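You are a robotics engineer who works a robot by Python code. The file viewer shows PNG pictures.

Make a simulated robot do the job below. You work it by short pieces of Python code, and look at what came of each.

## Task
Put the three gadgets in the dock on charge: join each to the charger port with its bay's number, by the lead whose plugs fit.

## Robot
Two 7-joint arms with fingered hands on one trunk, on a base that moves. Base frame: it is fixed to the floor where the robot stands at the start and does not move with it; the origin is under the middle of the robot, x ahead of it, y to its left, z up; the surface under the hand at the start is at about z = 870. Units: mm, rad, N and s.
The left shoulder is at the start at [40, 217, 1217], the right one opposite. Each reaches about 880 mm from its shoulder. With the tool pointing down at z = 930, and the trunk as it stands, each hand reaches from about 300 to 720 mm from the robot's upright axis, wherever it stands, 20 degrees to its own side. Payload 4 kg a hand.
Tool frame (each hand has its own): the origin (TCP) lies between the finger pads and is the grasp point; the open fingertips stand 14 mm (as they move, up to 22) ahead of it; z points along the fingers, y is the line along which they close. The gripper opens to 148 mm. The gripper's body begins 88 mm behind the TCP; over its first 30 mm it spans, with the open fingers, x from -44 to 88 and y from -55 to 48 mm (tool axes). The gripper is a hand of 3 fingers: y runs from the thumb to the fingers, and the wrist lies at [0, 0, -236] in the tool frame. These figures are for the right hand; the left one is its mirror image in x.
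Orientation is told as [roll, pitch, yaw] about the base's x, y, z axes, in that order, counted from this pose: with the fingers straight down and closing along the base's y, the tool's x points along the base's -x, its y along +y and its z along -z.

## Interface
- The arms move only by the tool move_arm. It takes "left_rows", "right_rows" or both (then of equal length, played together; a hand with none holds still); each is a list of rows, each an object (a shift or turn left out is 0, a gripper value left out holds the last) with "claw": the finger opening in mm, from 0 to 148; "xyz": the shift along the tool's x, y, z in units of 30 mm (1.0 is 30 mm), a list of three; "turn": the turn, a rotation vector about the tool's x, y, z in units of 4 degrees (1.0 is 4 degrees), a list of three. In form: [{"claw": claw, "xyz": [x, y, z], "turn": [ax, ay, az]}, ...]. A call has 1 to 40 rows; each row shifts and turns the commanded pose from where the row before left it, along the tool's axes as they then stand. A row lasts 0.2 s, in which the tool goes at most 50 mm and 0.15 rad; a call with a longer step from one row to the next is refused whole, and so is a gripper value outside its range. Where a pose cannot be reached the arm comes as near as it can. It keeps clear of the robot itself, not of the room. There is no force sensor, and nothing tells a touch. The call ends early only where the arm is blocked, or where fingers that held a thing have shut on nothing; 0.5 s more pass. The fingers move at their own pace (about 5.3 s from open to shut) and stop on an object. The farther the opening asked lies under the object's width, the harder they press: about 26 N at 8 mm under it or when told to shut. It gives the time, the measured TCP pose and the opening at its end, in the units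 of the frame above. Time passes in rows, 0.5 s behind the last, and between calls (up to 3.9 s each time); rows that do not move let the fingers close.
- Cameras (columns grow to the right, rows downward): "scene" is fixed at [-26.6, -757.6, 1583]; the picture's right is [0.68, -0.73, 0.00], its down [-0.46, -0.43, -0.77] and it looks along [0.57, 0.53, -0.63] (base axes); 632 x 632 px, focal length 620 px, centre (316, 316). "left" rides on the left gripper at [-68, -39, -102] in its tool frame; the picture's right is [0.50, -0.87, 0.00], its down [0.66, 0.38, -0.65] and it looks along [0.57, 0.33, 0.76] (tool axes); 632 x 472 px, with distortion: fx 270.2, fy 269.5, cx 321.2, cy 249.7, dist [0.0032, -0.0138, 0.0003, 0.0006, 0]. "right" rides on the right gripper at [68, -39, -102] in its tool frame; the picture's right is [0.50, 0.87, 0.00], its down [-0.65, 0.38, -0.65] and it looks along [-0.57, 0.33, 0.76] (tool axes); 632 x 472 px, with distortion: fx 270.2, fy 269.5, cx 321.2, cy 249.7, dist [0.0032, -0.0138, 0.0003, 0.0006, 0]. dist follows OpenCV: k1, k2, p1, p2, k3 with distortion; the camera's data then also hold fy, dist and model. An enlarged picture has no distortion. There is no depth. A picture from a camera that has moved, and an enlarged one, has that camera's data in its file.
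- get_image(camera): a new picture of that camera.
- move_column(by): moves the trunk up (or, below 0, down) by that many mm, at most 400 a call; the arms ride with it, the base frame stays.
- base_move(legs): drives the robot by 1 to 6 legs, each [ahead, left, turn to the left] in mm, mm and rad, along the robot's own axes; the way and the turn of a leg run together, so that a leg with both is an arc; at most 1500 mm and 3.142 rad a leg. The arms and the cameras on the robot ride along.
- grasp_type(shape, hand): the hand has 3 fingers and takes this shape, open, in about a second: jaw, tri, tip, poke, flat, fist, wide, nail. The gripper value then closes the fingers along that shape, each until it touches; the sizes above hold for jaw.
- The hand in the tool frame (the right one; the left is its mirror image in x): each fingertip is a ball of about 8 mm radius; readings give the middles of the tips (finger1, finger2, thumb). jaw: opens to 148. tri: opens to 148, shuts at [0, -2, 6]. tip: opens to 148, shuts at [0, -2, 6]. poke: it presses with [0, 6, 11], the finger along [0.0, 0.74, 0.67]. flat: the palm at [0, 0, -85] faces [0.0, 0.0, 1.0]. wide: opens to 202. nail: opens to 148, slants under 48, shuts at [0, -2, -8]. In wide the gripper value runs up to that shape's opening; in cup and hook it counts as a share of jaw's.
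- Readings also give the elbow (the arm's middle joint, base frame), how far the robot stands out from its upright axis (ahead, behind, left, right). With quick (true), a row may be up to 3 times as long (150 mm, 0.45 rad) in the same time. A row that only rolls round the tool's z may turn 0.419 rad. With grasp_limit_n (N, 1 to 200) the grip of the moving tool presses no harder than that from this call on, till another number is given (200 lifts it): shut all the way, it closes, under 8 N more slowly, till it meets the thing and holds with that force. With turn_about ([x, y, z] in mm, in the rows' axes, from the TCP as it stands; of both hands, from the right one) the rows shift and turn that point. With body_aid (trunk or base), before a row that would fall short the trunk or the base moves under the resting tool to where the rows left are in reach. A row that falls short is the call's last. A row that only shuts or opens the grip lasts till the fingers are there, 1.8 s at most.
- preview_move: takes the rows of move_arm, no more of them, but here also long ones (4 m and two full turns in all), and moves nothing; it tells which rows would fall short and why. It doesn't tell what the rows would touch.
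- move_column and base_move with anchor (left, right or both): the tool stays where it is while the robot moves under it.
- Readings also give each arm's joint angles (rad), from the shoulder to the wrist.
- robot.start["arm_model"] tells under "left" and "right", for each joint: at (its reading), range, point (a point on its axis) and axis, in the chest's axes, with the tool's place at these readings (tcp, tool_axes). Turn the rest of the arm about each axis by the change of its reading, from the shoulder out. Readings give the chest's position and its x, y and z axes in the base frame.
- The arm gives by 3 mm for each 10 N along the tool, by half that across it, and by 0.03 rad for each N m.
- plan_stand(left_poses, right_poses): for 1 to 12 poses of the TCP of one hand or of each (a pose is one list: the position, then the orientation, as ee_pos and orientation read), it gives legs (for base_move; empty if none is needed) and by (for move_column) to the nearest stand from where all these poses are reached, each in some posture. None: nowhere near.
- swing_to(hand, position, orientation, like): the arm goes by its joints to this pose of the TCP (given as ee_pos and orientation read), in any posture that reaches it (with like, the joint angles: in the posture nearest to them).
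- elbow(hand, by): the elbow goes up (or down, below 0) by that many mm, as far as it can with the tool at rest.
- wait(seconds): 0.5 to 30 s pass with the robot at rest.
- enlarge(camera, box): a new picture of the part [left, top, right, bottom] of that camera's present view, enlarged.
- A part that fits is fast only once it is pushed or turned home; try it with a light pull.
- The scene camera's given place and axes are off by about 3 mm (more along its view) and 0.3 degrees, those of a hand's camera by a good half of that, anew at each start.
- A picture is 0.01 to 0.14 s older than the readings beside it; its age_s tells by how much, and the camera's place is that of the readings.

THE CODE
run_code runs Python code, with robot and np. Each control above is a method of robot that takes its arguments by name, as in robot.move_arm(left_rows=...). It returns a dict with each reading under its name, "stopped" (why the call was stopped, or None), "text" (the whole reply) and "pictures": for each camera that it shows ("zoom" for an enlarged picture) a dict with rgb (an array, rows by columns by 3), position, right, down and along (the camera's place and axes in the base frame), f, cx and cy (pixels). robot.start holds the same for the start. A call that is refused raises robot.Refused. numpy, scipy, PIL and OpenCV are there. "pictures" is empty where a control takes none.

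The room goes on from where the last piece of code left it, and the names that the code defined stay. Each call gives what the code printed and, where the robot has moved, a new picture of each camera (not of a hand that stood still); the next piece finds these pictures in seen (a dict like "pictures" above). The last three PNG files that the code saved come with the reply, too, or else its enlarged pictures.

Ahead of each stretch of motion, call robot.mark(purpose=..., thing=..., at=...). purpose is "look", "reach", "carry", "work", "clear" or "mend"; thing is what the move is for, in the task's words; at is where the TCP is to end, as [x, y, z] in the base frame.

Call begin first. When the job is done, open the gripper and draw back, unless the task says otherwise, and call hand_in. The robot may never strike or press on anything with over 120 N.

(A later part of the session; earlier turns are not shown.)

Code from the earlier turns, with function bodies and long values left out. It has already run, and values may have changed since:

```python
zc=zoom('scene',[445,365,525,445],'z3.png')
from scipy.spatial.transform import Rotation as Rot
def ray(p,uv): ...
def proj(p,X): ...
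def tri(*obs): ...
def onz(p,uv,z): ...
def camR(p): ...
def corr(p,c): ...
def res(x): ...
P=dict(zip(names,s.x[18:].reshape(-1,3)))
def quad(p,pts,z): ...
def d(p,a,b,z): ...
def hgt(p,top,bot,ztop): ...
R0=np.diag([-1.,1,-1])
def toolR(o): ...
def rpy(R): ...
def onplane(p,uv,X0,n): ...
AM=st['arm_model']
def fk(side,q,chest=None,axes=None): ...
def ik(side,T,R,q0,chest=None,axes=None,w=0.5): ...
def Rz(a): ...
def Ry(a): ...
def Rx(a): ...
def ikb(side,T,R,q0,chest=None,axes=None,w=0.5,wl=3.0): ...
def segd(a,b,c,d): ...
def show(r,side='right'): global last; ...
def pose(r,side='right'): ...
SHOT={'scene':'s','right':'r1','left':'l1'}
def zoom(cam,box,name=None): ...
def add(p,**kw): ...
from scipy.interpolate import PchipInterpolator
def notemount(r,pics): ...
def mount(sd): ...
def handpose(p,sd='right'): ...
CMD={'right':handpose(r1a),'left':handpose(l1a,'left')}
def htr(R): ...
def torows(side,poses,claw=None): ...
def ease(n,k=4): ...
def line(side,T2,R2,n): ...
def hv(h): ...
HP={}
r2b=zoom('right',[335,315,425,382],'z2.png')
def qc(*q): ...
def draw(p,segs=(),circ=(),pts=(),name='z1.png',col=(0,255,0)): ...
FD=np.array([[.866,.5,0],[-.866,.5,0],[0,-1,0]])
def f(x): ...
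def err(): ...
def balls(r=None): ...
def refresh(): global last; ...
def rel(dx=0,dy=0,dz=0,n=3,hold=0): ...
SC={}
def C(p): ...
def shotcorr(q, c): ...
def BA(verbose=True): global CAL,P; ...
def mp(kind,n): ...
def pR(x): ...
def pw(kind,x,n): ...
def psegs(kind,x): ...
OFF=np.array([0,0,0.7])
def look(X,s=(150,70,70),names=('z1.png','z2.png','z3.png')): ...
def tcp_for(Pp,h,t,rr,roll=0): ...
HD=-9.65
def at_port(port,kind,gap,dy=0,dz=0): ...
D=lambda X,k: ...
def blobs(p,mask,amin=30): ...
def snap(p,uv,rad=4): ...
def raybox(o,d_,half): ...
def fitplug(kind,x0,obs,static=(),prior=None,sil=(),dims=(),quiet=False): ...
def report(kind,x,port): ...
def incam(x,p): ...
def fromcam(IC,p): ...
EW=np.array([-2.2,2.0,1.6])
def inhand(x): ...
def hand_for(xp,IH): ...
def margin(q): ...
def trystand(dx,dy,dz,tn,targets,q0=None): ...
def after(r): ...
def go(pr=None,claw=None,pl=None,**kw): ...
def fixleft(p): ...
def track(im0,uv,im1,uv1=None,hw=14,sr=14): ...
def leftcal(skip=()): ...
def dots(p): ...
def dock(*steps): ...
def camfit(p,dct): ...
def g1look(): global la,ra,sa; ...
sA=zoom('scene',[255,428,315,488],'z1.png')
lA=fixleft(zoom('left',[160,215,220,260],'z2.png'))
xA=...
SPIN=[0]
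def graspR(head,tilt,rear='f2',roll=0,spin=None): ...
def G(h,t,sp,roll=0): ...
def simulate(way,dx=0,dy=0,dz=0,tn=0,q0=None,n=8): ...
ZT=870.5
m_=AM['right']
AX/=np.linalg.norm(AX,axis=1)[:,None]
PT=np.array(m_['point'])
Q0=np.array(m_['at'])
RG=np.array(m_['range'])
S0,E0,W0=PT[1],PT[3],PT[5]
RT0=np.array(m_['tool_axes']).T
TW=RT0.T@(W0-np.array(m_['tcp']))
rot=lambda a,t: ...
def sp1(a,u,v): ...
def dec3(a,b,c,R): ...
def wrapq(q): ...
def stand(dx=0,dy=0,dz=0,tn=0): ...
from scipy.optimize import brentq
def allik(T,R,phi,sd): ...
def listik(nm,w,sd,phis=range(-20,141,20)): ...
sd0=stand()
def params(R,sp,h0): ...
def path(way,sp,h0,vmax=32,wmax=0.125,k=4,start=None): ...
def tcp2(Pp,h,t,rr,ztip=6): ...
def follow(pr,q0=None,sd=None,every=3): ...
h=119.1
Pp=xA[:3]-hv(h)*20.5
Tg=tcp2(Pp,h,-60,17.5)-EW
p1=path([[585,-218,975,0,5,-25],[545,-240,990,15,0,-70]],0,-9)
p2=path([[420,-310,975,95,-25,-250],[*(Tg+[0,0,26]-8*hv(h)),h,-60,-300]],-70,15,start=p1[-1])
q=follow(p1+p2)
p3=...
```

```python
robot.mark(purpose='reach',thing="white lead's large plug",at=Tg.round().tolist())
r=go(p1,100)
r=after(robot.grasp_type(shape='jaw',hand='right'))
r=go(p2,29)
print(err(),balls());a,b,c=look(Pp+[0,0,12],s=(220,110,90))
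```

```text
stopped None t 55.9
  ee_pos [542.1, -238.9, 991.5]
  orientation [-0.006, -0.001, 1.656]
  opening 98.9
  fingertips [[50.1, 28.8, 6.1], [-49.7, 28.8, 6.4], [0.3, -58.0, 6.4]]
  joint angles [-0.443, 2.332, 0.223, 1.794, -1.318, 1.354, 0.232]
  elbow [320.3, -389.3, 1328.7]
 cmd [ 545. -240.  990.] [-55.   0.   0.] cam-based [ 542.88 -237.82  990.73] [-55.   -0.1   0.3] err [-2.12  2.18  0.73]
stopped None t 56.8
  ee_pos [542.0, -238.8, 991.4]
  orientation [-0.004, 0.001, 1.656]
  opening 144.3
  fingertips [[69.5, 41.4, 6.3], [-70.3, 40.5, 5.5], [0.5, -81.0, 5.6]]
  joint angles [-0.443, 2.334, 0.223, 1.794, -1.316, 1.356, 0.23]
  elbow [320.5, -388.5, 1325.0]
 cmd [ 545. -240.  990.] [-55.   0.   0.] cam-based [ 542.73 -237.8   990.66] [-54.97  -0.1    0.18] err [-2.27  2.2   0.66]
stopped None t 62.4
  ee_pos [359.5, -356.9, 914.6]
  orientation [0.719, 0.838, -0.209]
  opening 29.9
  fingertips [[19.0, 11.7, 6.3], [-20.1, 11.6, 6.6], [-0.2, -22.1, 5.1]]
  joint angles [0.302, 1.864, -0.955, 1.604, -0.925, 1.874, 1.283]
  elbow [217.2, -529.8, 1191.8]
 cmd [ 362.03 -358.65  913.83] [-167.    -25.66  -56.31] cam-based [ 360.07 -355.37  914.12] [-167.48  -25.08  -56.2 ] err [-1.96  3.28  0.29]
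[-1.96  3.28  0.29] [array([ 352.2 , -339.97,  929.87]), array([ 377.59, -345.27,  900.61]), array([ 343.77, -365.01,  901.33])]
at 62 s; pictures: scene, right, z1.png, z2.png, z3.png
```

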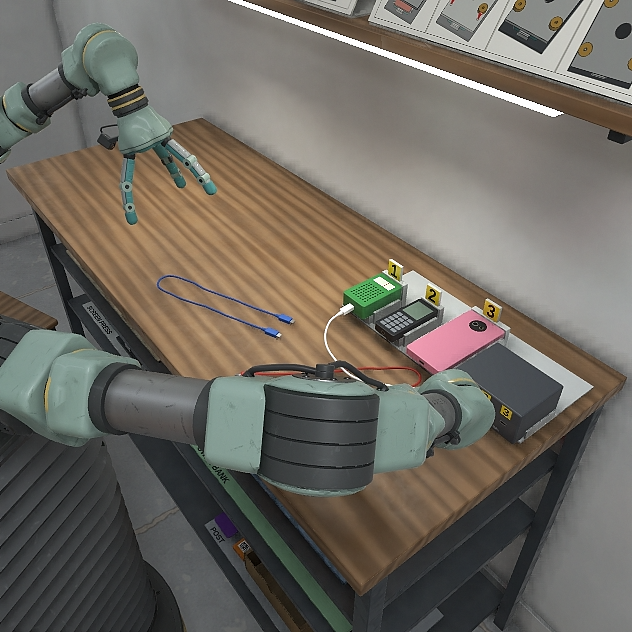

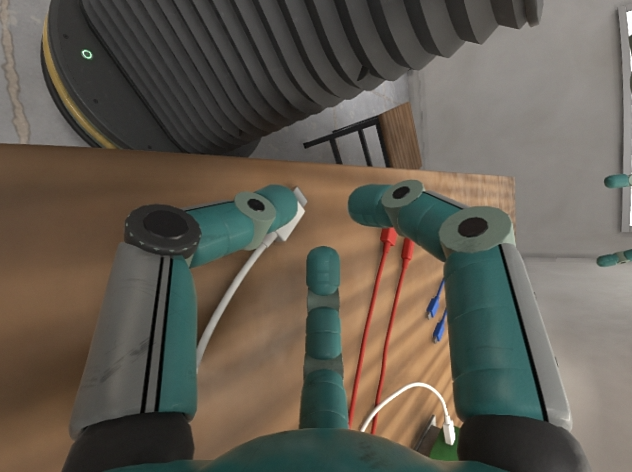

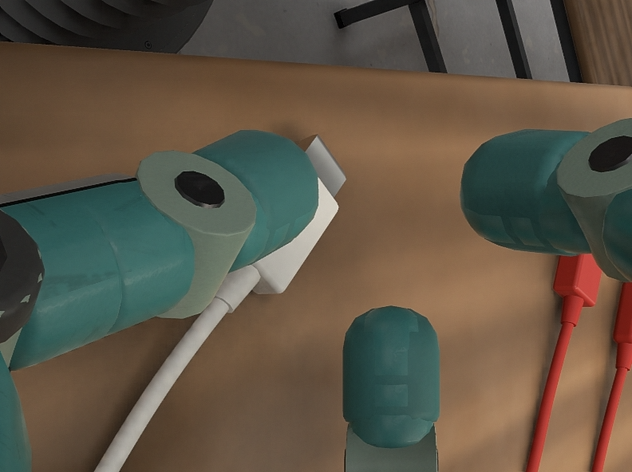

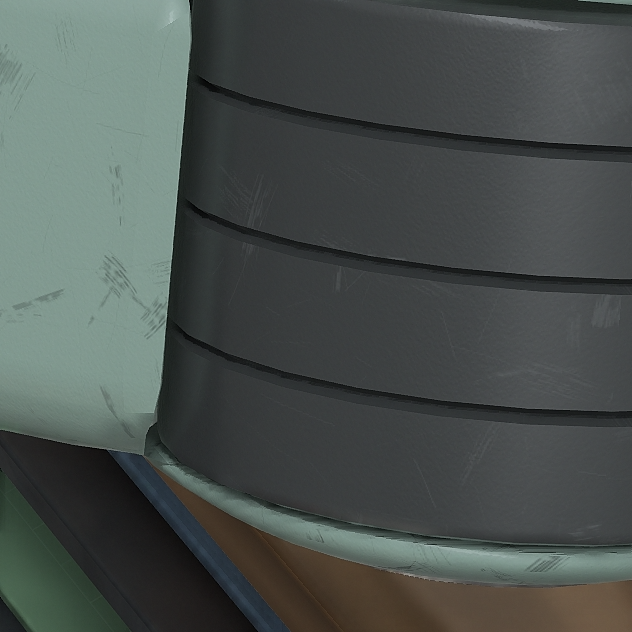

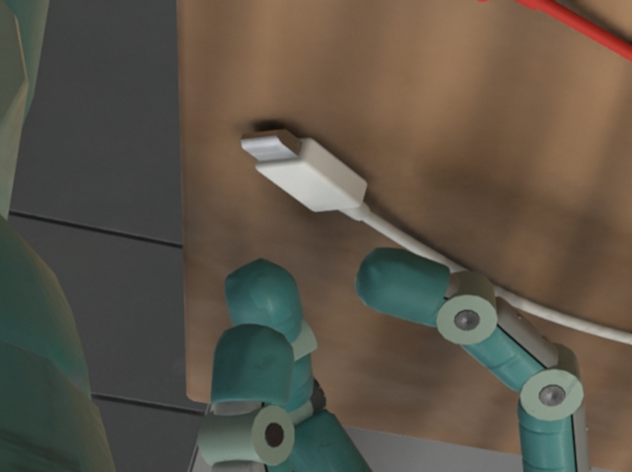

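```python
leftcal();fixleft(c)
x=fitplug('A',xA,[(a,dict(f2=(317,135),f1=(347,178))),(c,dict(f2=(241,140),f1=(276,136),b1=(299,157),b2=(260,161)))],
  sil=[(a,[(320,240),(295,277),(270,294)]),(c,[(325,149),(355,173),(275,183),(300,201),(325,211)])],prior=np.array([1,1,.2,1,.3,.3]))
def truehand():
    T,R=HP['right'];c_=SC.get(SHOT['right'],np.zeros(6));return T+c_[:3],Rot.from_rotvec(c_[3:]).as_matrix()@R
def nomballs(rr,z=6):
    T,R=truehand();return [T+R@(FD[i]*rr+[0,0,z]+OFF) for i in range(3)]
print([pR(x).T@(b_-x[:3]) for b_ in nomballs(22.7)],params(HP['right'][1],-300,119))
draw(c,segs=psegs('A',x),circ=[(b_,8) for b_ in nomballs(22.7)],name='z1.png')
w1=fixleft(zoom('left',[155,215,295,320],'z2.png'))
sg=zoom('scene',[328,290,368,330],'z3.png')
```

```text
leftcal ['c1', 'c2', 'c3', 'lab1', 'lab2', 'lab3', 'g2', 'g3', 's2', 's3', 'wall', 'key'] [ 0.08  0.02  0.23  0.07  0.2  -0.01] 0.6
plug [ 345.29 -330.74  875.14  118.31   -0.14   -0.12] sd [0.12 0.32 0.16 0.28 0.21 0.28] cost 21.8 {}
 res [ 1.2  0.3 -2.4 -4.2  0.8 -0.5  1.2 -0.1  0.4  0.2  0.1  0.  -1.2  0.8 -0.4  0.   0.8  0.4 -0.2  0.4] shot [-3.   0.7  1.3  0.2  0.5  0.6]
[array([-10.11,   0.21,  56.03]), array([-27.17, -19.76,  26.77]), array([-27.46,  19.56,  26.52])] [ 118.67  -59.74 -300.     -0.53]
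at 62 s; pictures: z1.png, z2.png, z3.png
```

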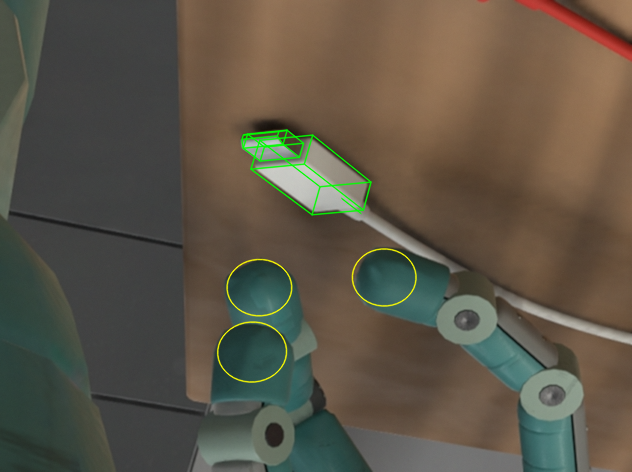

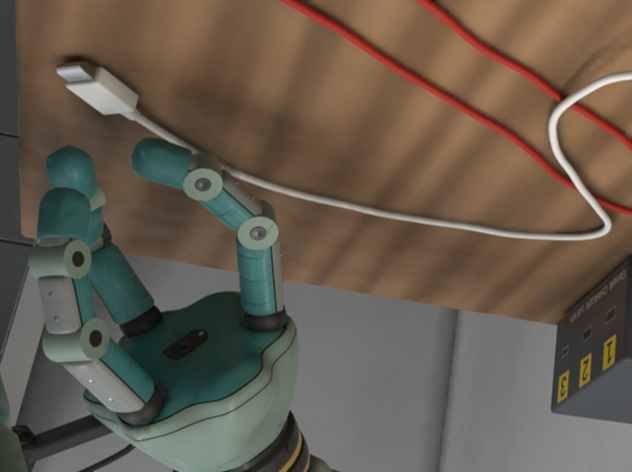

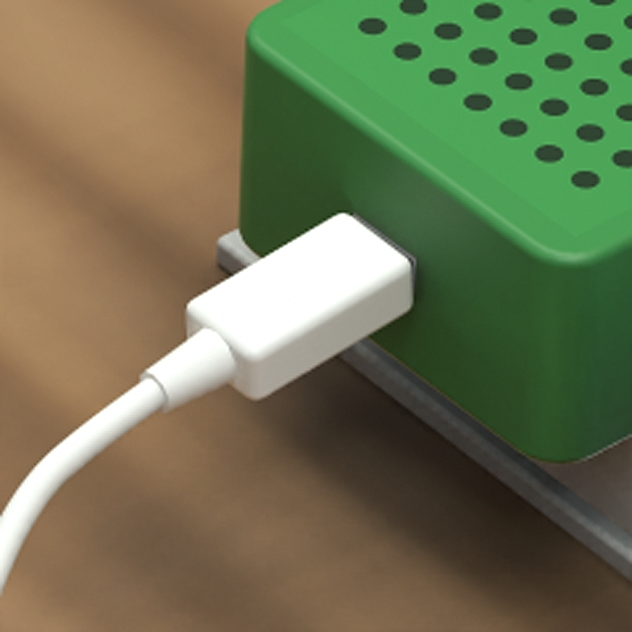

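```python
T0=CMD['right'][0];Tg=T0+5.3*hv(h)+[0,0,-25.4]
pr=path([[*(Tg+[0,0,12]),h,-60,-300,0.3],[*(Tg+[0,0,1.4]),h,-60,-300,0.3]],-300,h,vmax=7,k=3);n1=len(pr)
R=pr[-1][1];pr+=[(Tg+[0,0,1.0],R),(Tg+[0,0,0.4],R),(Tg,R),(Tg,R),(Tg,R),(Tg,R)]
r=go(pr,[26]*(n1+1)+[14]*5,grasp_limit_n=5);print(r['chest axes'][2])
print([pR(x).T@(b_-x[:3]) for b_ in balls()]);a,b,c=look(Pp+[0,0,3],s=(160,110,60),names=('z1.png',None,'z3.png'))
```

```text
stopped None t 65.8
  ee_pos [356.9, -352.9, 888.1]
  orientation [0.709, 0.846, -0.21]
  opening 15.4
  fingertips [[9.5, 4.6, 2.7], [-12.8, 8.8, 6.3], [-1.0, -15.0, 5.8]]
  joint angles [0.281, 1.815, -0.96, 1.597, -0.935, 1.829, 1.297]
  elbow [227.1, -532.8, 1173.3]
 cmd [ 359.45 -354.02  888.43] [-167.04  -25.95  -56.22] cam-based [ 357.22 -353.35  889.03] [-167.09  -25.57  -56.01] err [-2.24  0.68  0.61]
[0.0042, -0.0012, 1.0]
[array([-17.28,   1.06,  21.31]), array([-22.67, -13.77,   4.61]), array([-24.34,  12.72,   3.47])]
at 66 s; pictures: scene, right, z1.png, z3.png
```

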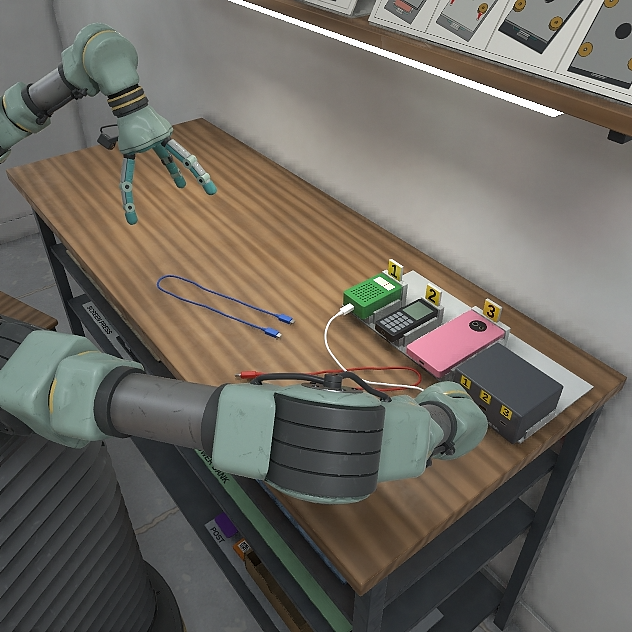

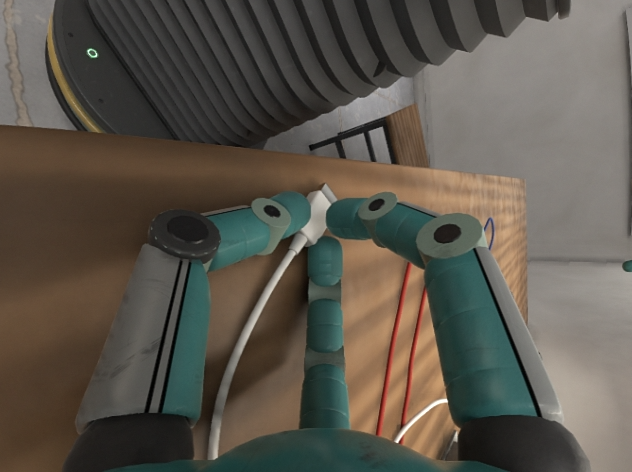

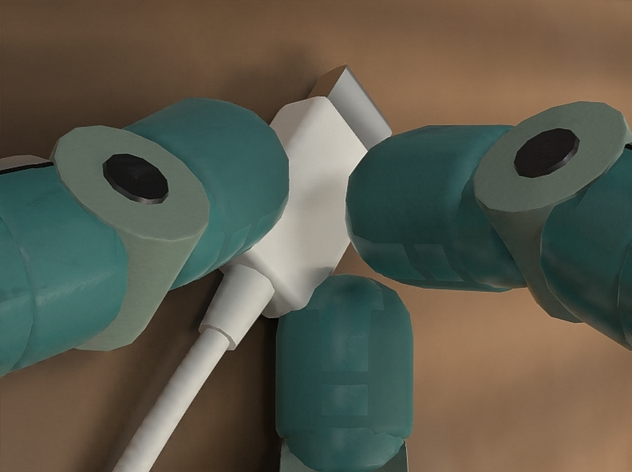

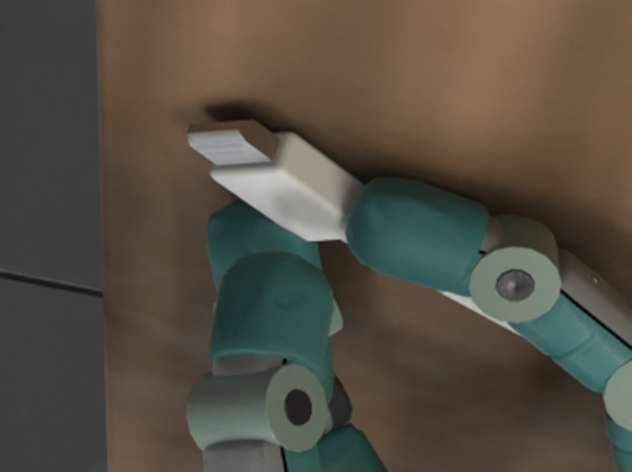

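```python
leftcal();fixleft(c)
x=fitplug('A',x,[(a,dict(f2=(346,66),b2=(327,97))),(c,dict(f2=(188,132),f1=(237,128),b1=(273,160),b2=(218,166)))],
  sil=[(a,[(320,283),(303,304),(345,120),(360,142),(275,115),(298,100)]),(c,[(315,147),(345,171),(235,194),(280,226),(322,240)])])
T,R=truehand();print([pR(x).T@(T+R@(np.array(t)+OFF)-x[:3]) for t in last['right_fingertips']])
for p,nm in ((a,'z1.png'),(c,'z2.png')): draw(p,segs=psegs('A',x),circ=[(T+R@(np.array(t)+OFF),8) for t in last['right_fingertips']],name=nm)
```

```text
leftcal ['c1', 'c2', 'c3', 'lab1', 'lab2', 'lab3', 'g2', 'g3', 's2', 's3', 'wall', 'key'] [-0.03  0.03  0.02 -0.01  0.01  0.02] 0.6
plug [ 344.51 -331.51  875.11  119.64   -0.33   -3.21] sd [0.16 0.54 0.29 0.31 0.29 0.64] cost 28.8 {}
 res [ 0.9 -0.6 -2.   4.   0.3  0.1  2.4  0.7  0.9  0.9 -0.9 -1.  -0.  -1.5 -1.1  0.5 -0.3 -2.3 -0.2  0.7  0.2 -1.2  2.1] shot [-1.4 -0.8  2.9 -0.   0.2  0.7]
[array([-16.9 ,   0.13,  23.18]), array([-22.68, -13.66,   5.74]), array([-23.77,  12.88,   6.03])]
at 66 s; pictures: z1.png, z2.png
```

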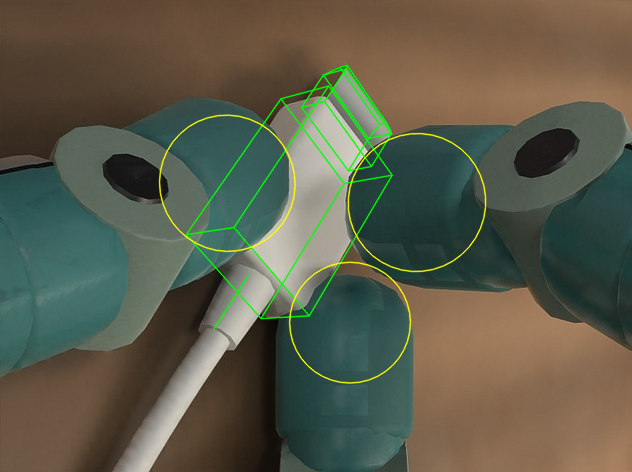

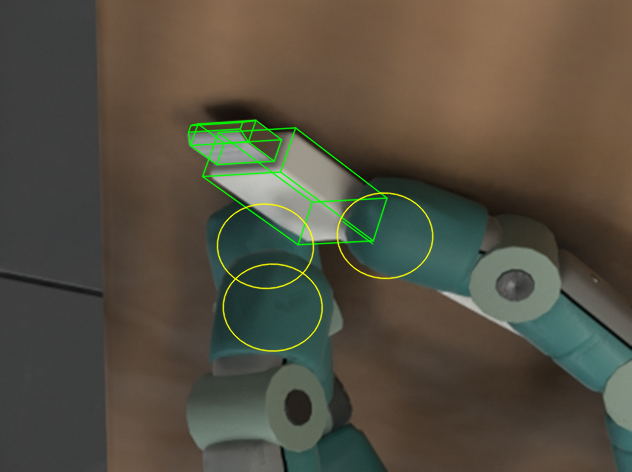

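```python
T0,R=CMD['right'];f_=hv(h)
robot.mark(purpose='mend',thing="white lead's large plug",at=(T0+7.5*f_).round().tolist())
pr=[(T0+[0,0,z_]+d_*f_,R) for d_,z_ in [(0,0.7),(0,1.5),(0,2),(1.5,2),(4,2),(6.5,1.5),(7.5,0.8),(7.5,0.2),(7.5,-0.5),(7.5,-1),(7.5,-1),(7.5,-1)]]
r=go(pr,[26]*8+[17]*4,grasp_limit_n=5);print(r['chest axes'][2])
print([pR(x).T@(b_-x[:3]) for b_ in balls()]);a,b,c=look(Pp+[0,0,3],s=(160,110,60),names=('z1.png',None,'z3.png'))
```

```text
stopped None t 69.8
  ee_pos [354.5, -345.5, 888.1]
  orientation [0.706, 0.845, -0.209]
  opening 19.9
  fingertips [[9.5, 4.6, 2.7], [-13.1, 8.7, 4.6], [0.2, -16.0, 5.6]]
  joint angles [0.283, 1.819, -0.965, 1.625, -0.92, 1.796, 1.321]
  elbow [221.3, -531.6, 1175.2]
 cmd [ 355.81 -347.47  887.43] [-167.04  -25.95  -56.22] cam-based [ 354.48 -346.25  887.75] [-167.07  -25.71  -56.02] err [-1.33  1.22  0.32]
[0.0039, -0.0011, 1.0]
[array([-9.38, -1.82, 20.01]), array([-16.77, -15.65,   3.12]), array([-16.1 ,  12.41,   3.53])]
at 70 s; pictures: scene, right, z1.png, z3.png
```

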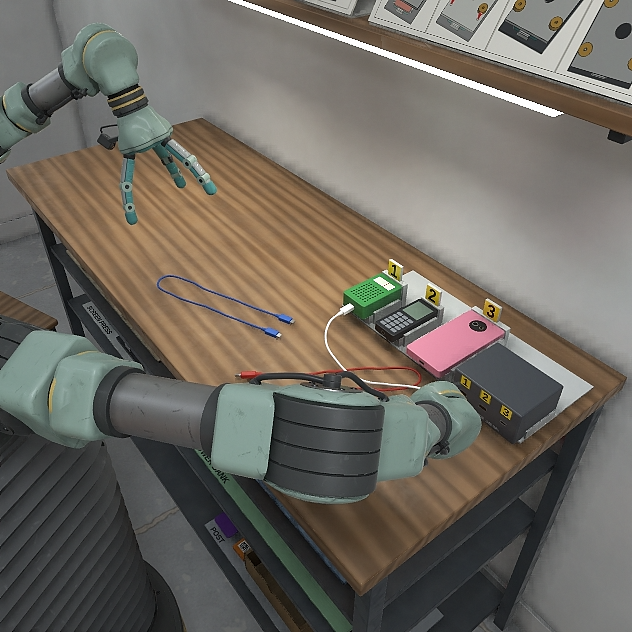

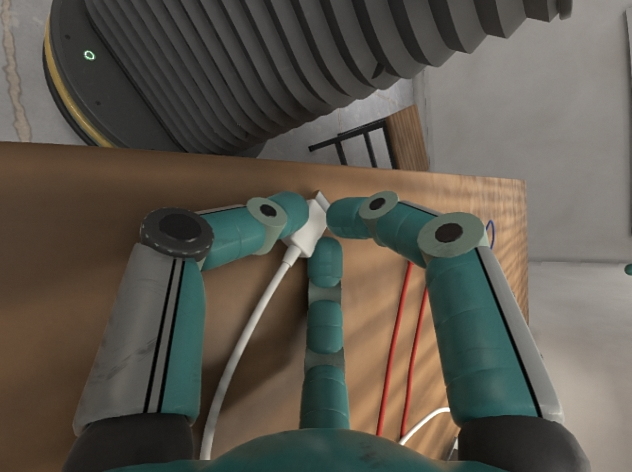

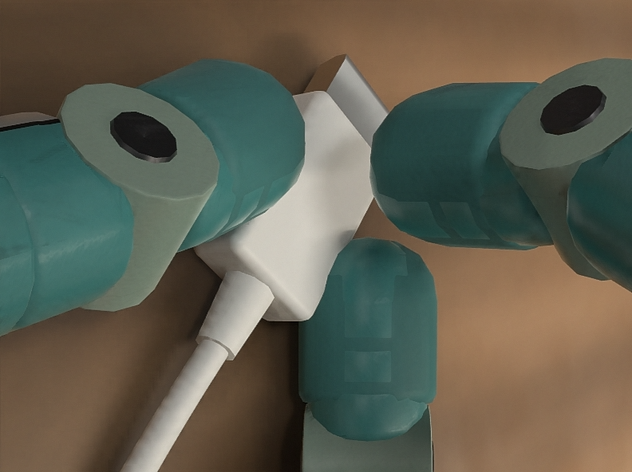

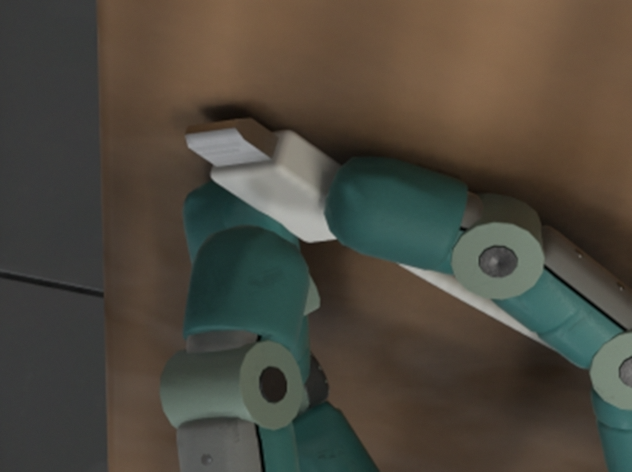

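```python
robot.mark(purpose='carry',thing="white lead's large plug",at=[580,-470,910])
T0=CMD['right'][0]
r=go(path([[*(T0+[1,-1,16]),h,-60,-300,0.3],[*(T0+[8,-6,28]),h-4,-60,-300,0.3]],-300,h,vmax=8,k=3));print(r['chest axes'][2])
a,b,c=look(Pp+[8,-6,30],s=(160,110,60),names=('z1.png',None,'z3.png'))
```

```text
stopped None t 71.5
  ee_pos [361.6, -353.0, 914.4]
  orientation [0.705, 0.845, -0.282]
  opening 20.3
  fingertips [[10.5, 5.7, 3.9], [-13.7, 8.0, 5.1], [0.8, -19.0, 4.8]]
  joint angles [0.305, 1.885, -0.983, 1.628, -0.85, 1.806, 1.333]
  elbow [211.9, -528.5, 1199.1]
 cmd [ 363.81 -353.47  915.43] [-171.04  -25.95  -56.22] cam-based [ 361.95 -352.1   914.87] [-171.09  -25.73  -55.91] err [-1.86  1.37 -0.56]
[0.0042, -0.0012, 1.0]
at 72 s; pictures: scene, right, z1.png, z3.png
```

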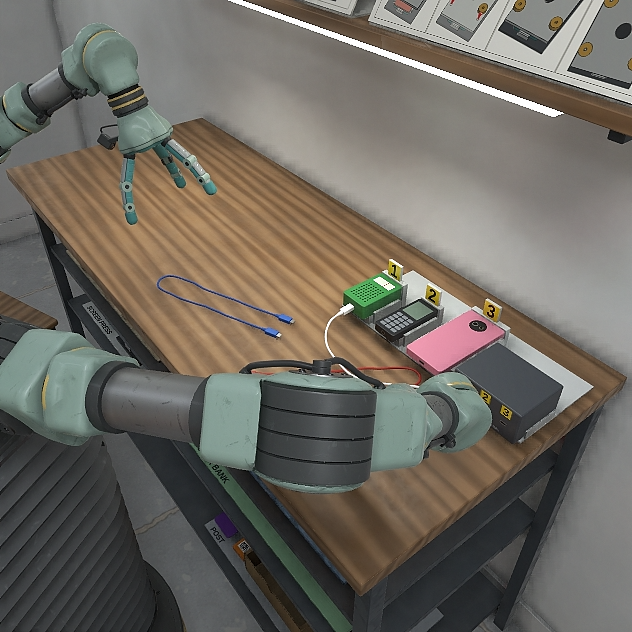

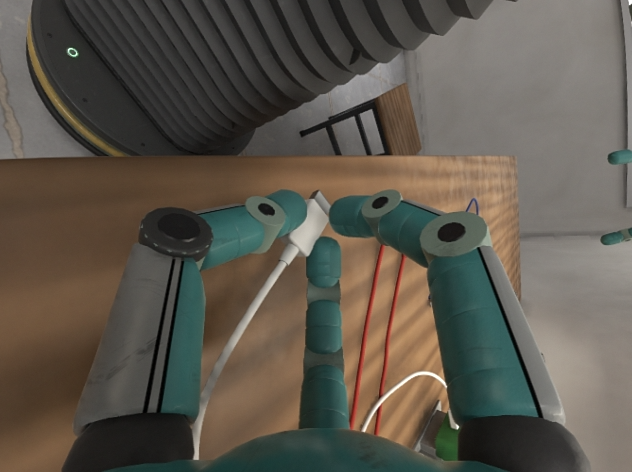

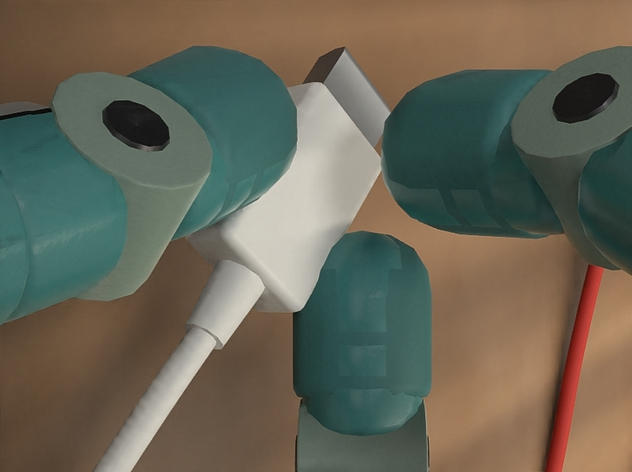

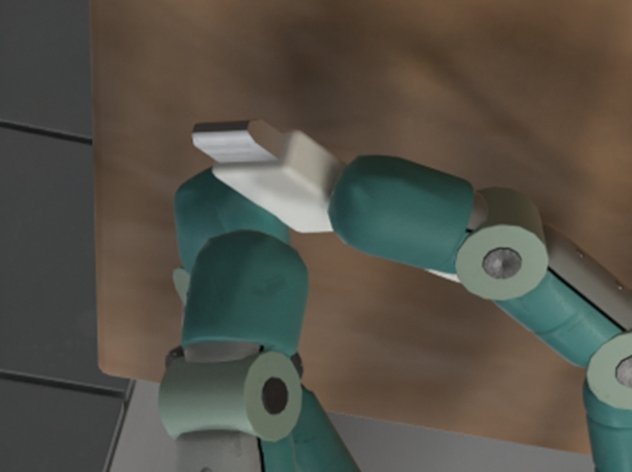

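```python
leftcal();fixleft(c)
x=fitplug('A',x+[8,-6,28,-4,0,0],[(a,dict(f2=(344,47),b2=(323,83))),(c,dict(f2=(193,132),f1=(244,130),b1=(281,161),b2=(220,163)))],
  sil=[(a,[(360,205),(342,232),(312,295),(345,111),(370,146),(275,312),(303,83),(198,252)]),(c,[(315,143),(335,158),(235,192),(275,220),(315,232)])])
T,R=truehand();print([pR(x).T@(T+R@(np.array(t)+OFF)-x[:3]) for t in last['right_fingertips']])
EW=np.array([-2.2,1.8,0.8])
def hand_for(xp,IH,sp=-300):
    R=pR(xp)@IH[1].T;return np.r_[xp[:3]-R@IH[0]-EW,params(R,sp,xp[3])]
IH=inhand(x);w=hand_for(at_port('c1','A',12),IH);print(w)
w1=hand_for(at_port('c1','A',60,dy=8,dz=4),IH);w1[3]+=16
pr=path([[410,-388,922,90,-60,-300],w1,w],-300,h,vmax=18,wmax=0.11);print(len(pr))
r=go(pr);print(r['chest axes'][2])
leftcal();a,b,c=look(P['c1']-hv(HD)*14,s=(180,50,40))
```

```text
leftcal ['c1', 'c2', 'c3', 'lab1', 'lab2', 'lab3', 'g2', 'g3', 's2', 's3', 'wall', 'key'] [-0.01  0.07 -0.02 -0.04 -0.01  0.01] 1.0
plug [ 352.05 -338.31  901.58  117.36   -0.91   -2.34] sd [0.16 0.54 0.26 0.32 0.26 0.57] cost 22.8 {}
 res [ 0.4 -0.9 -2.5  4.  -0.2  0.6  2.1  0.4 -1.  -0.2 -0.3  0.   0.1 -1.4  0.3 -0.3 -0.4  0.9 -1.  -0.5  0.1 -2.  -0.2 -1.4  0.1] shot [-2.4  0.4  0.1  0.1 -0.1  0.3]
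[array([-5.6 , -2.21, 21.34]), array([-15.36, -15.18,   3.2 ]), array([-14.95,  15.46,   3.87])]
[ 573.23 -473.52  916.36  -11.92  -59.   -300.      2.6 ]
24
stopped None t 77.7
  ee_pos [571.5, -470.9, 918.6]
  orientation [0.649, 0.875, -2.545]
  opening 20.4
  fingertips [[10.5, 5.7, 3.9], [-13.7, 8.0, 5.1], [0.8, -19.0, 4.8]]
  joint angles [1.845, 1.977, -1.972, 2.157, 0.768, -0.983, 2.491]
  elbow [116.7, -556.0, 1062.1]
 cmd [ 573.23 -473.52  916.36] [ 61.15 -27.87 -54.41] cam-based [ 571.63 -470.54  917.08] [ 61.04 -28.1  -54.5 ] err [-1.61  2.98  0.73]
[0.0039, -0.0012, 1.0]
leftcal ['c1', 'c2', 'lab1', 'lab2', 'g2', 'g3', 's2', 's3', 'wall', 'key'] [-0.02 -0.01  0.05  0.05  0.02 -0.02] 0.4
at 78 s; pictures: scene, right, z1.png, z2.png, z3.png
```

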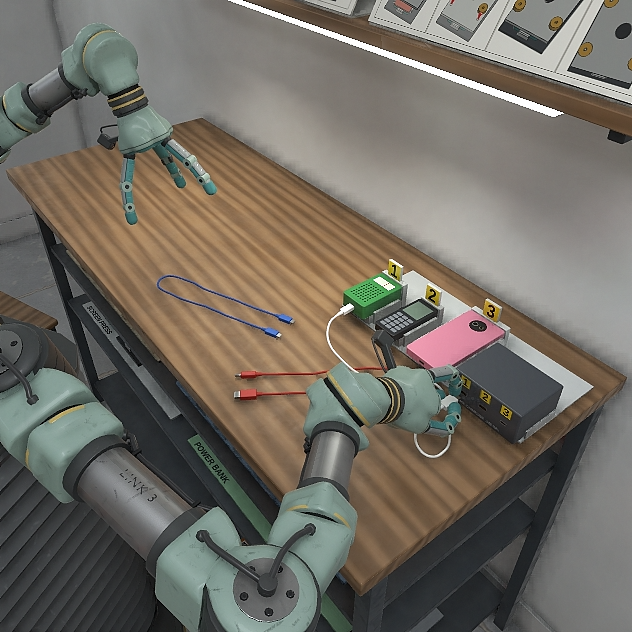

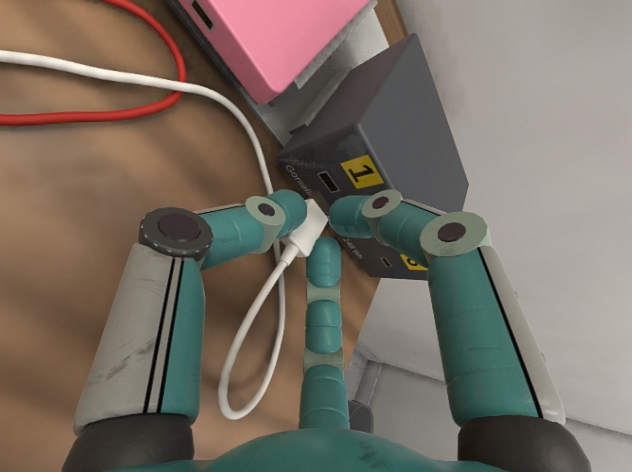

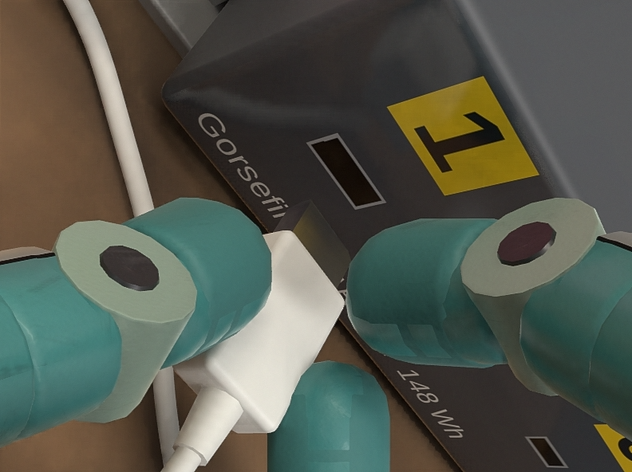

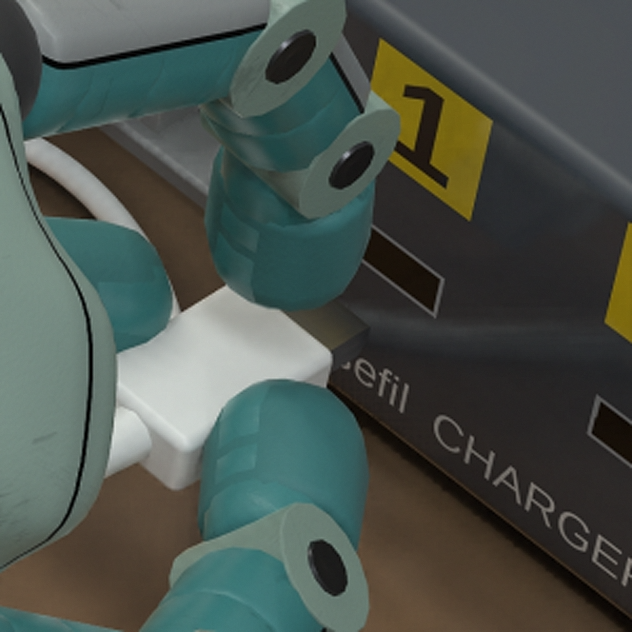

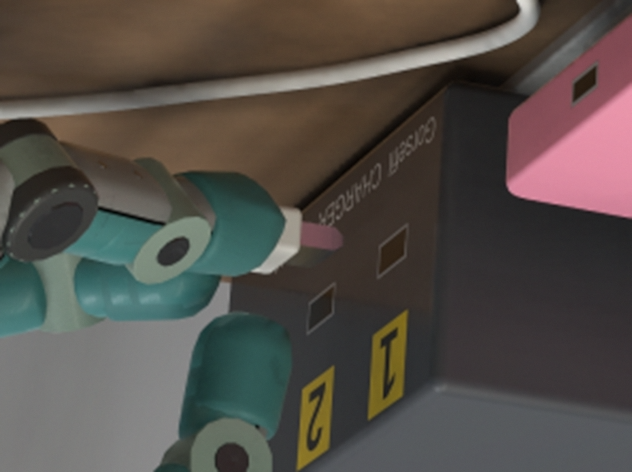

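```python
n=hv(HD)
# sign corners: bl, br, tr, tl as seen from the front
for k,p,uvs in [('lab1',r2b,[(458,287),(368,309),(383,417),(477,397)]),('lab2',r2b,[(269,335),(190,354),(198,457),(280,440)]),('lab3',zc,[(437,377),(514,436),(531,374),(453,316)])]:
    for s_,uv in zip(('bl','br','tr','tl'),uvs): P[k+s_]=onplane(C(p),uv,P[k],n)
stt=dict(c1=qc((306,142),(338,132),(387,202),(355,210)),lab1bl=(387,106),lab1br=(445,195),lab1tr=(539,175),lab1tl=(483,76),c3=qc((525,436),(545,436),(566,467),(546,467)))
x=fitplug('A',at_port('c1','A',12),[(a,dict(f2=(311,199))),(b,dict(f1=(369,329))),(c,dict(f2=(343,241)))],
  sil=[(a,[(325,338),(308,364),(283,416),(312,255),(335,289),(250,432),(276,231),(182,380)]),(b,[(200,305),(140,347),(160,480),(188,484),(331,370),(310,333)]),(c,[(301,225),(290,208),(280,266)])],static=[(a,stt)])
report('A',x,'c1')
T,R=truehand();print([pR(x).T@(T+R@(np.array(t)+OFF)-x[:3]) for t in last['right_fingertips']])
for p,nm in ((a,'z1.png'),(b,'z2.png'),(c,'z3.png')): draw(p,segs=psegs('A',x),pts=[P[k] for k in stt],name=nm)
```

```text
plug [ 587.33 -472.64  904.11   -9.5     0.47    2.  ] sd [0.07 0.08 0.07 0.27 0.28 0.71] cost 34.5 {}
 res [-0.4 -0.1  0.7 -1.6 -0.1  3.   1.  -2.2  0.2 -0.   0.6  0.9  1.   0.3  0.1 -4.1 -0.4 -2.4 -0.1 -0.5 -0.1 -2.5  1.4] shot [-0.5 -1.7  2.2 -0.5  0.7 -0.1]
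tip-port (ahead,left,up) [-11.8   -1.1    1.68] yaw 0.15 pitch(down+) 0.47 roll 2.0
[array([-6.1 , -1.31, 22.19]), array([-15.68, -14.75,   4.3 ]), array([-15.05,  15.89,   4.04])]
at 78 s; pictures: z1.png, z2.png, z3.png
```

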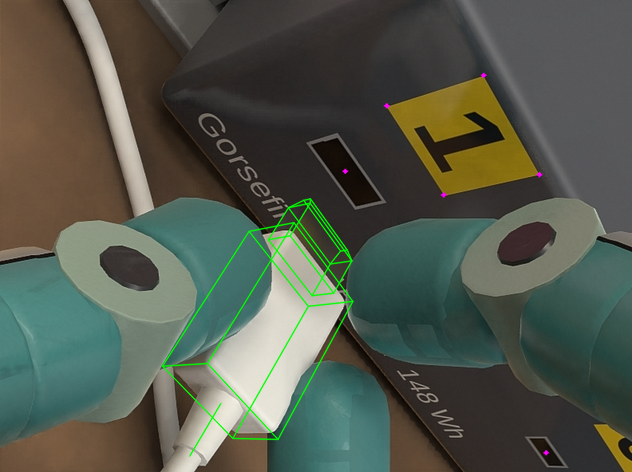

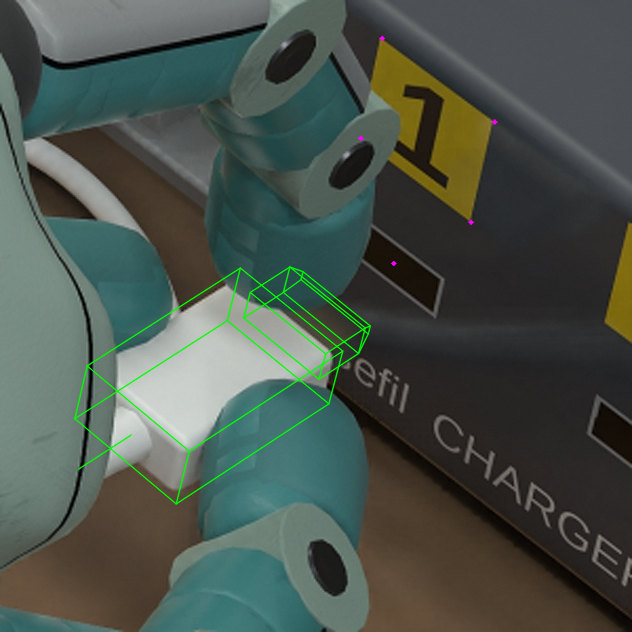

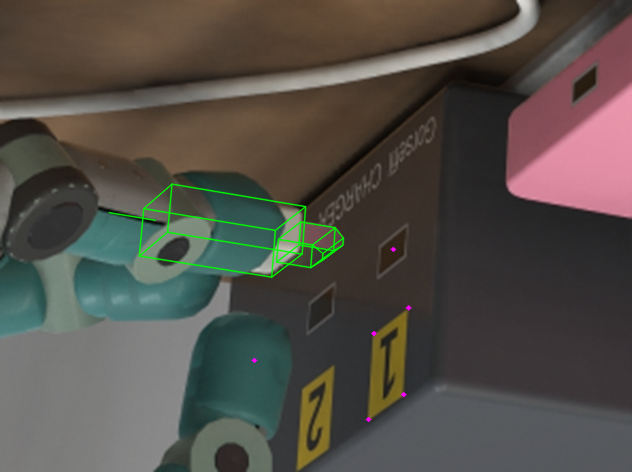

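```python
IC=incam(x,a);IH=inhand(x);PREV=(a,b,c,x.copy())
def toplug(xp,n=5):
    R=pR(xp)@IH[1].T;return line('right',xp[:3]-R@IH[0]-EW,R,n)
r=go(toplug(at_port('c1','A',2)));print(r['chest axes'][2])
leftcal();a,b,c=look(P['c1']-hv(HD)*10,s=(180,50,40))
```

```text
stopped None t 79.0
  ee_pos [581.4, -470.9, 915.1]
  orientation [0.695, 0.858, -2.509]
  opening 20.4
  fingertips [[10.5, 5.7, 3.9], [-13.7, 8.0, 5.1], [0.8, -19.0, 4.8]]
  joint angles [1.854, 1.948, -1.998, 2.138, 0.724, -0.993, 2.512]
  elbow [128.6, -556.8, 1064.7]
 cmd [ 583.06 -473.55  914.53] [ 61.57 -26.13 -55.64] cam-based [ 581.4  -471.23  915.28] [ 61.68 -26.57 -55.93] err [-1.66  2.32  0.76]
[0.004, -0.0012, 1.0]
leftcal ['c3', 'lab1', 'g2', 'g3', 's2', 's3', 'wall', 'key'] [ 0.07 -0.27 -0.17 -0.07  0.1   0.  ] 4.4
at 79 s; pictures: scene, right, z1.png, z2.png, z3.png
```

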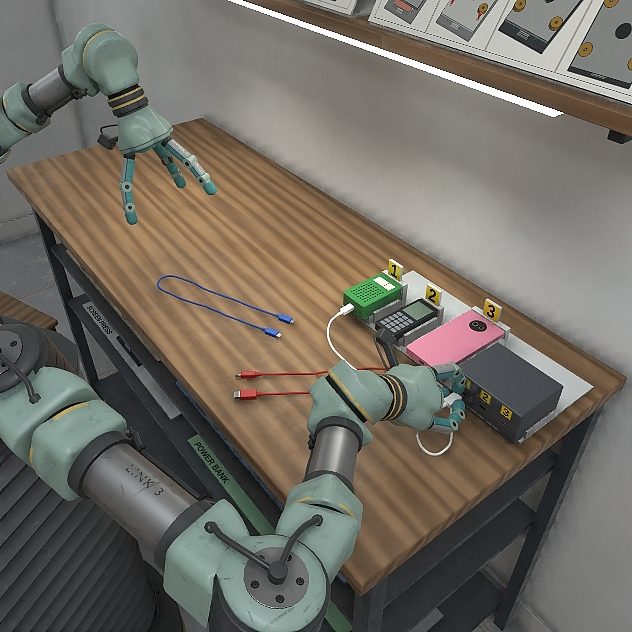

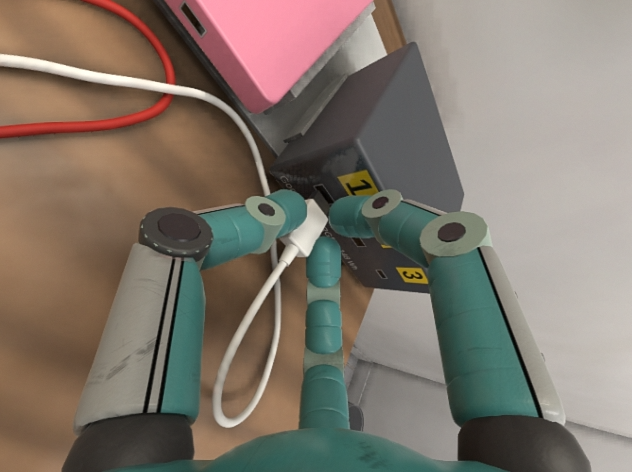

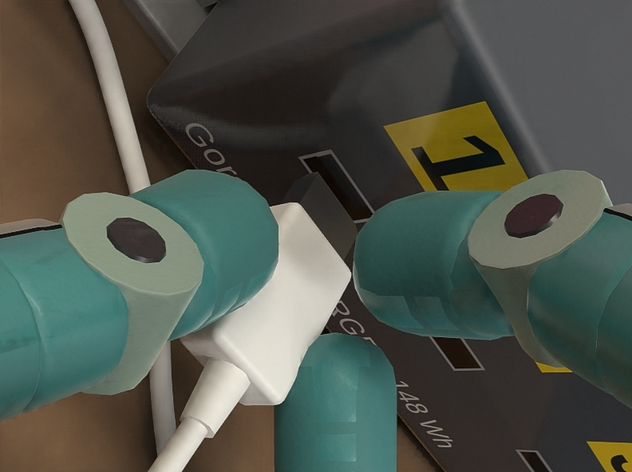

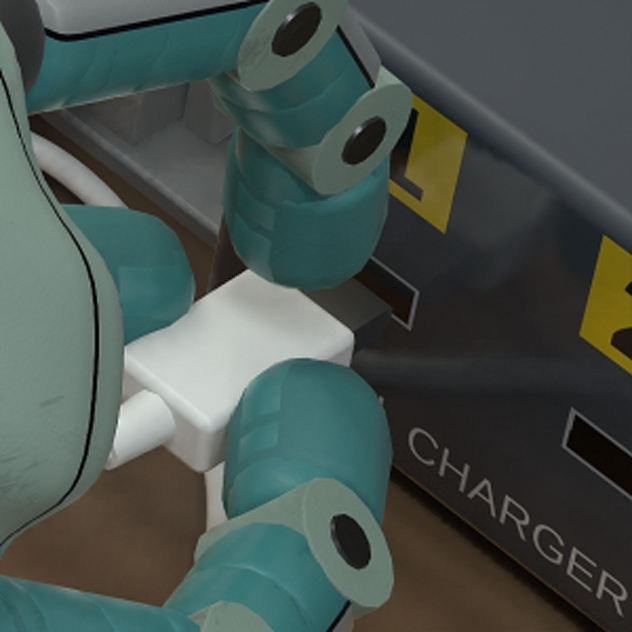

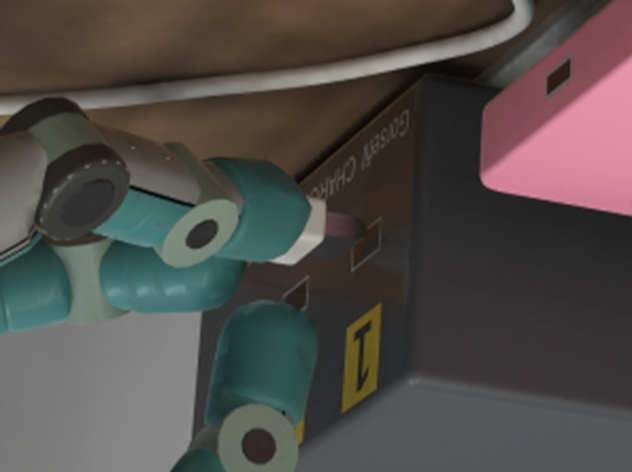

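```python
for k,(w_,h_) in dict(c1=(14.1,6.7),c2=(14.1,6.7),c3=(10.55,4.7),g3=(10.55,4.6)).items():
    for s_,(u,v) in dict(bl=(1,-1),br=(-1,-1),tr=(-1,1),tl=(1,1)).items(): P[k+s_]=P[k]+Rz(HD)@[0,u*w_/2,v*h_/2]
leftcal(skip=('c1','c2','c3','lab2','lab3'));fixleft(c)
stt=dict(c1bl=(298,156),c1tl=(329,149),lab1bl=(384,126),lab1tl=(486,101),c2br=(454,370),c2tr=(484,370),lab2br=(541,372),lab3bl=(585,443))
x=fitplug('A',at_port('c1','A',2),[(a,dict(f2=(318,172))),(b,dict(f1=(391,307))),(c,dict(f2=(367,230)))],
  sil=[(a,[(332,310),(315,337),(290,388),(319,227),(342,262),(257,405),(283,203)]),(b,[(222,285),(155,330),(180,459),(212,465),(353,350),(330,313)]),(c,[(326,218),(315,198),(304,254)])],static=[(a,stt)])
report('A',x,'c1');report('A',fromcam(IC,a),'c1')
for p,nm in ((a,'z1.png'),(b,'z2.png'),(c,'z3.png')): draw(dict(p,rgb=(255*(p['rgb']/255)**0.65).astype(np.uint8)),segs=psegs('A',x)[12:],pts=[P[k] for k in stt]+[P['c1br'],P['c1tr']],name=nm)
```

```text
leftcal ['lab1', 'g2', 'g3', 's2', 's3', 'wall', 'key'] [-0.05  0.02  0.16  0.15 -0.07 -0.03] 0.5
plug [ 597.06 -473.34  902.22   -9.46   -0.06   -0.02] sd [0.06 0.08 0.08 0.28 0.31 0.78] cost 33.0 {}
 res [-1.  -1.1  0.7  0.  -0.1  3.8  0.7 -2.3  0.4  0.2  0.6  0.9  0.4  0.2 -2.3 -0.4 -1.3  0.1 -0.3 -0.  -2.   0.5] shot [-0.7 -1.   1.8 -1.3  0.5  0.4]
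tip-port (ahead,left,up) [-2.1  -0.16 -0.14] yaw 0.19 pitch(down+) -0.06 roll -0.02
tip-port (ahead,left,up) [-2.07 -0.2  -0.08] yaw 0.19 pitch(down+) -0.26 roll 0.07
at 79 s; pictures: z1.png, z2.png, z3.png
```

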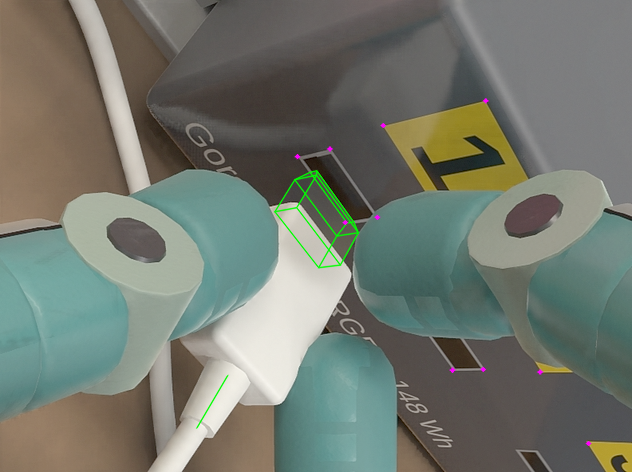

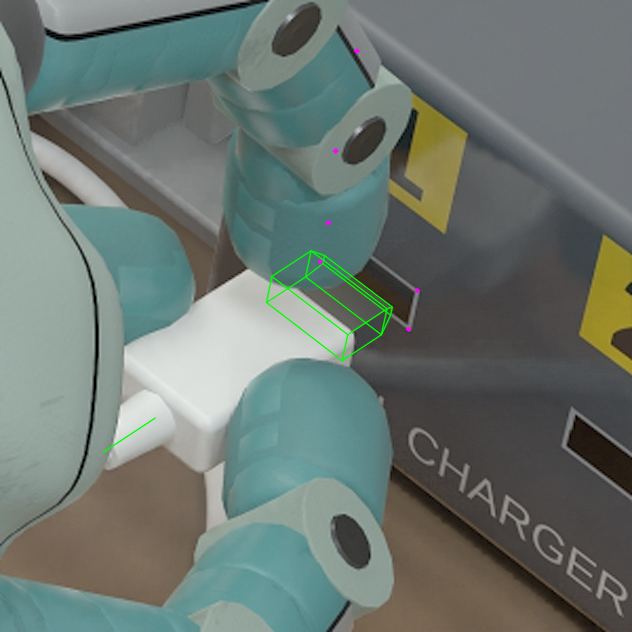

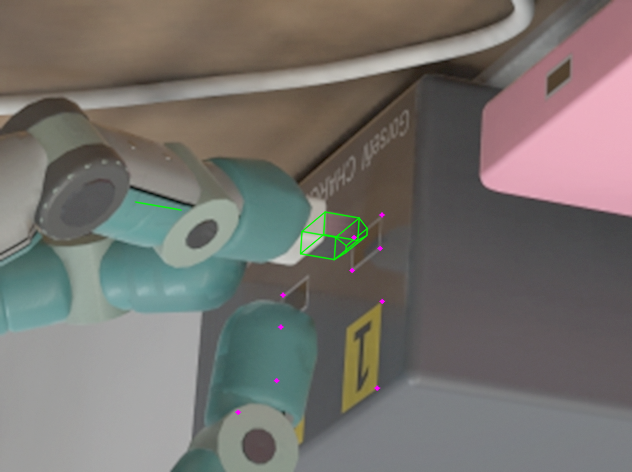

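```python
Tb,Rb=CMD['right']
robot.mark(purpose='work',thing="white lead's large plug into charger port 1",at=(Tb+12*hv(HD)).round().tolist())
r=go(dock([0.8,0.1,0.1],[2.2,0.15,0.15],[4,0.15,0.15],[5.8,0.15,0.15],[7.6,0.15,0.15],[9,0.15,0.15]));print(r['chest axes'][2])
SK=('c1','c2','c3','lab1','lab2','lab3')
leftcal(SK);a,b,c=look(P['c1']-hv(HD)*10,s=(180,50,40))
```

```text
stopped None t 80.4
  ee_pos [589.1, -473.1, 914.4]
  orientation [0.696, 0.858, -2.509]
  opening 20.3
  fingertips [[10.5, 5.7, 3.9], [-13.9, 7.8, 4.5], [-0.1, -16.8, 4.9]]
  joint angles [1.854, 1.923, -2.002, 2.108, 0.724, -0.983, 2.513]
  elbow [138.9, -554.4, 1065.6]
 cmd [ 591.96 -474.91  914.68] [ 61.57 -26.13 -55.64] cam-based [ 589.01 -472.86  914.21] [ 61.61 -26.38 -55.84] err [-2.95  2.05 -0.46]
[0.0038, -0.0011, 1.0]
leftcal ['g2', 'g3', 's2', 's3', 'wall', 'key'] [ 0.08  0.45  0.25  0.07  0.08 -0.09] 0.8
at 80 s; pictures: scene, right, z1.png, z2.png, z3.png
```

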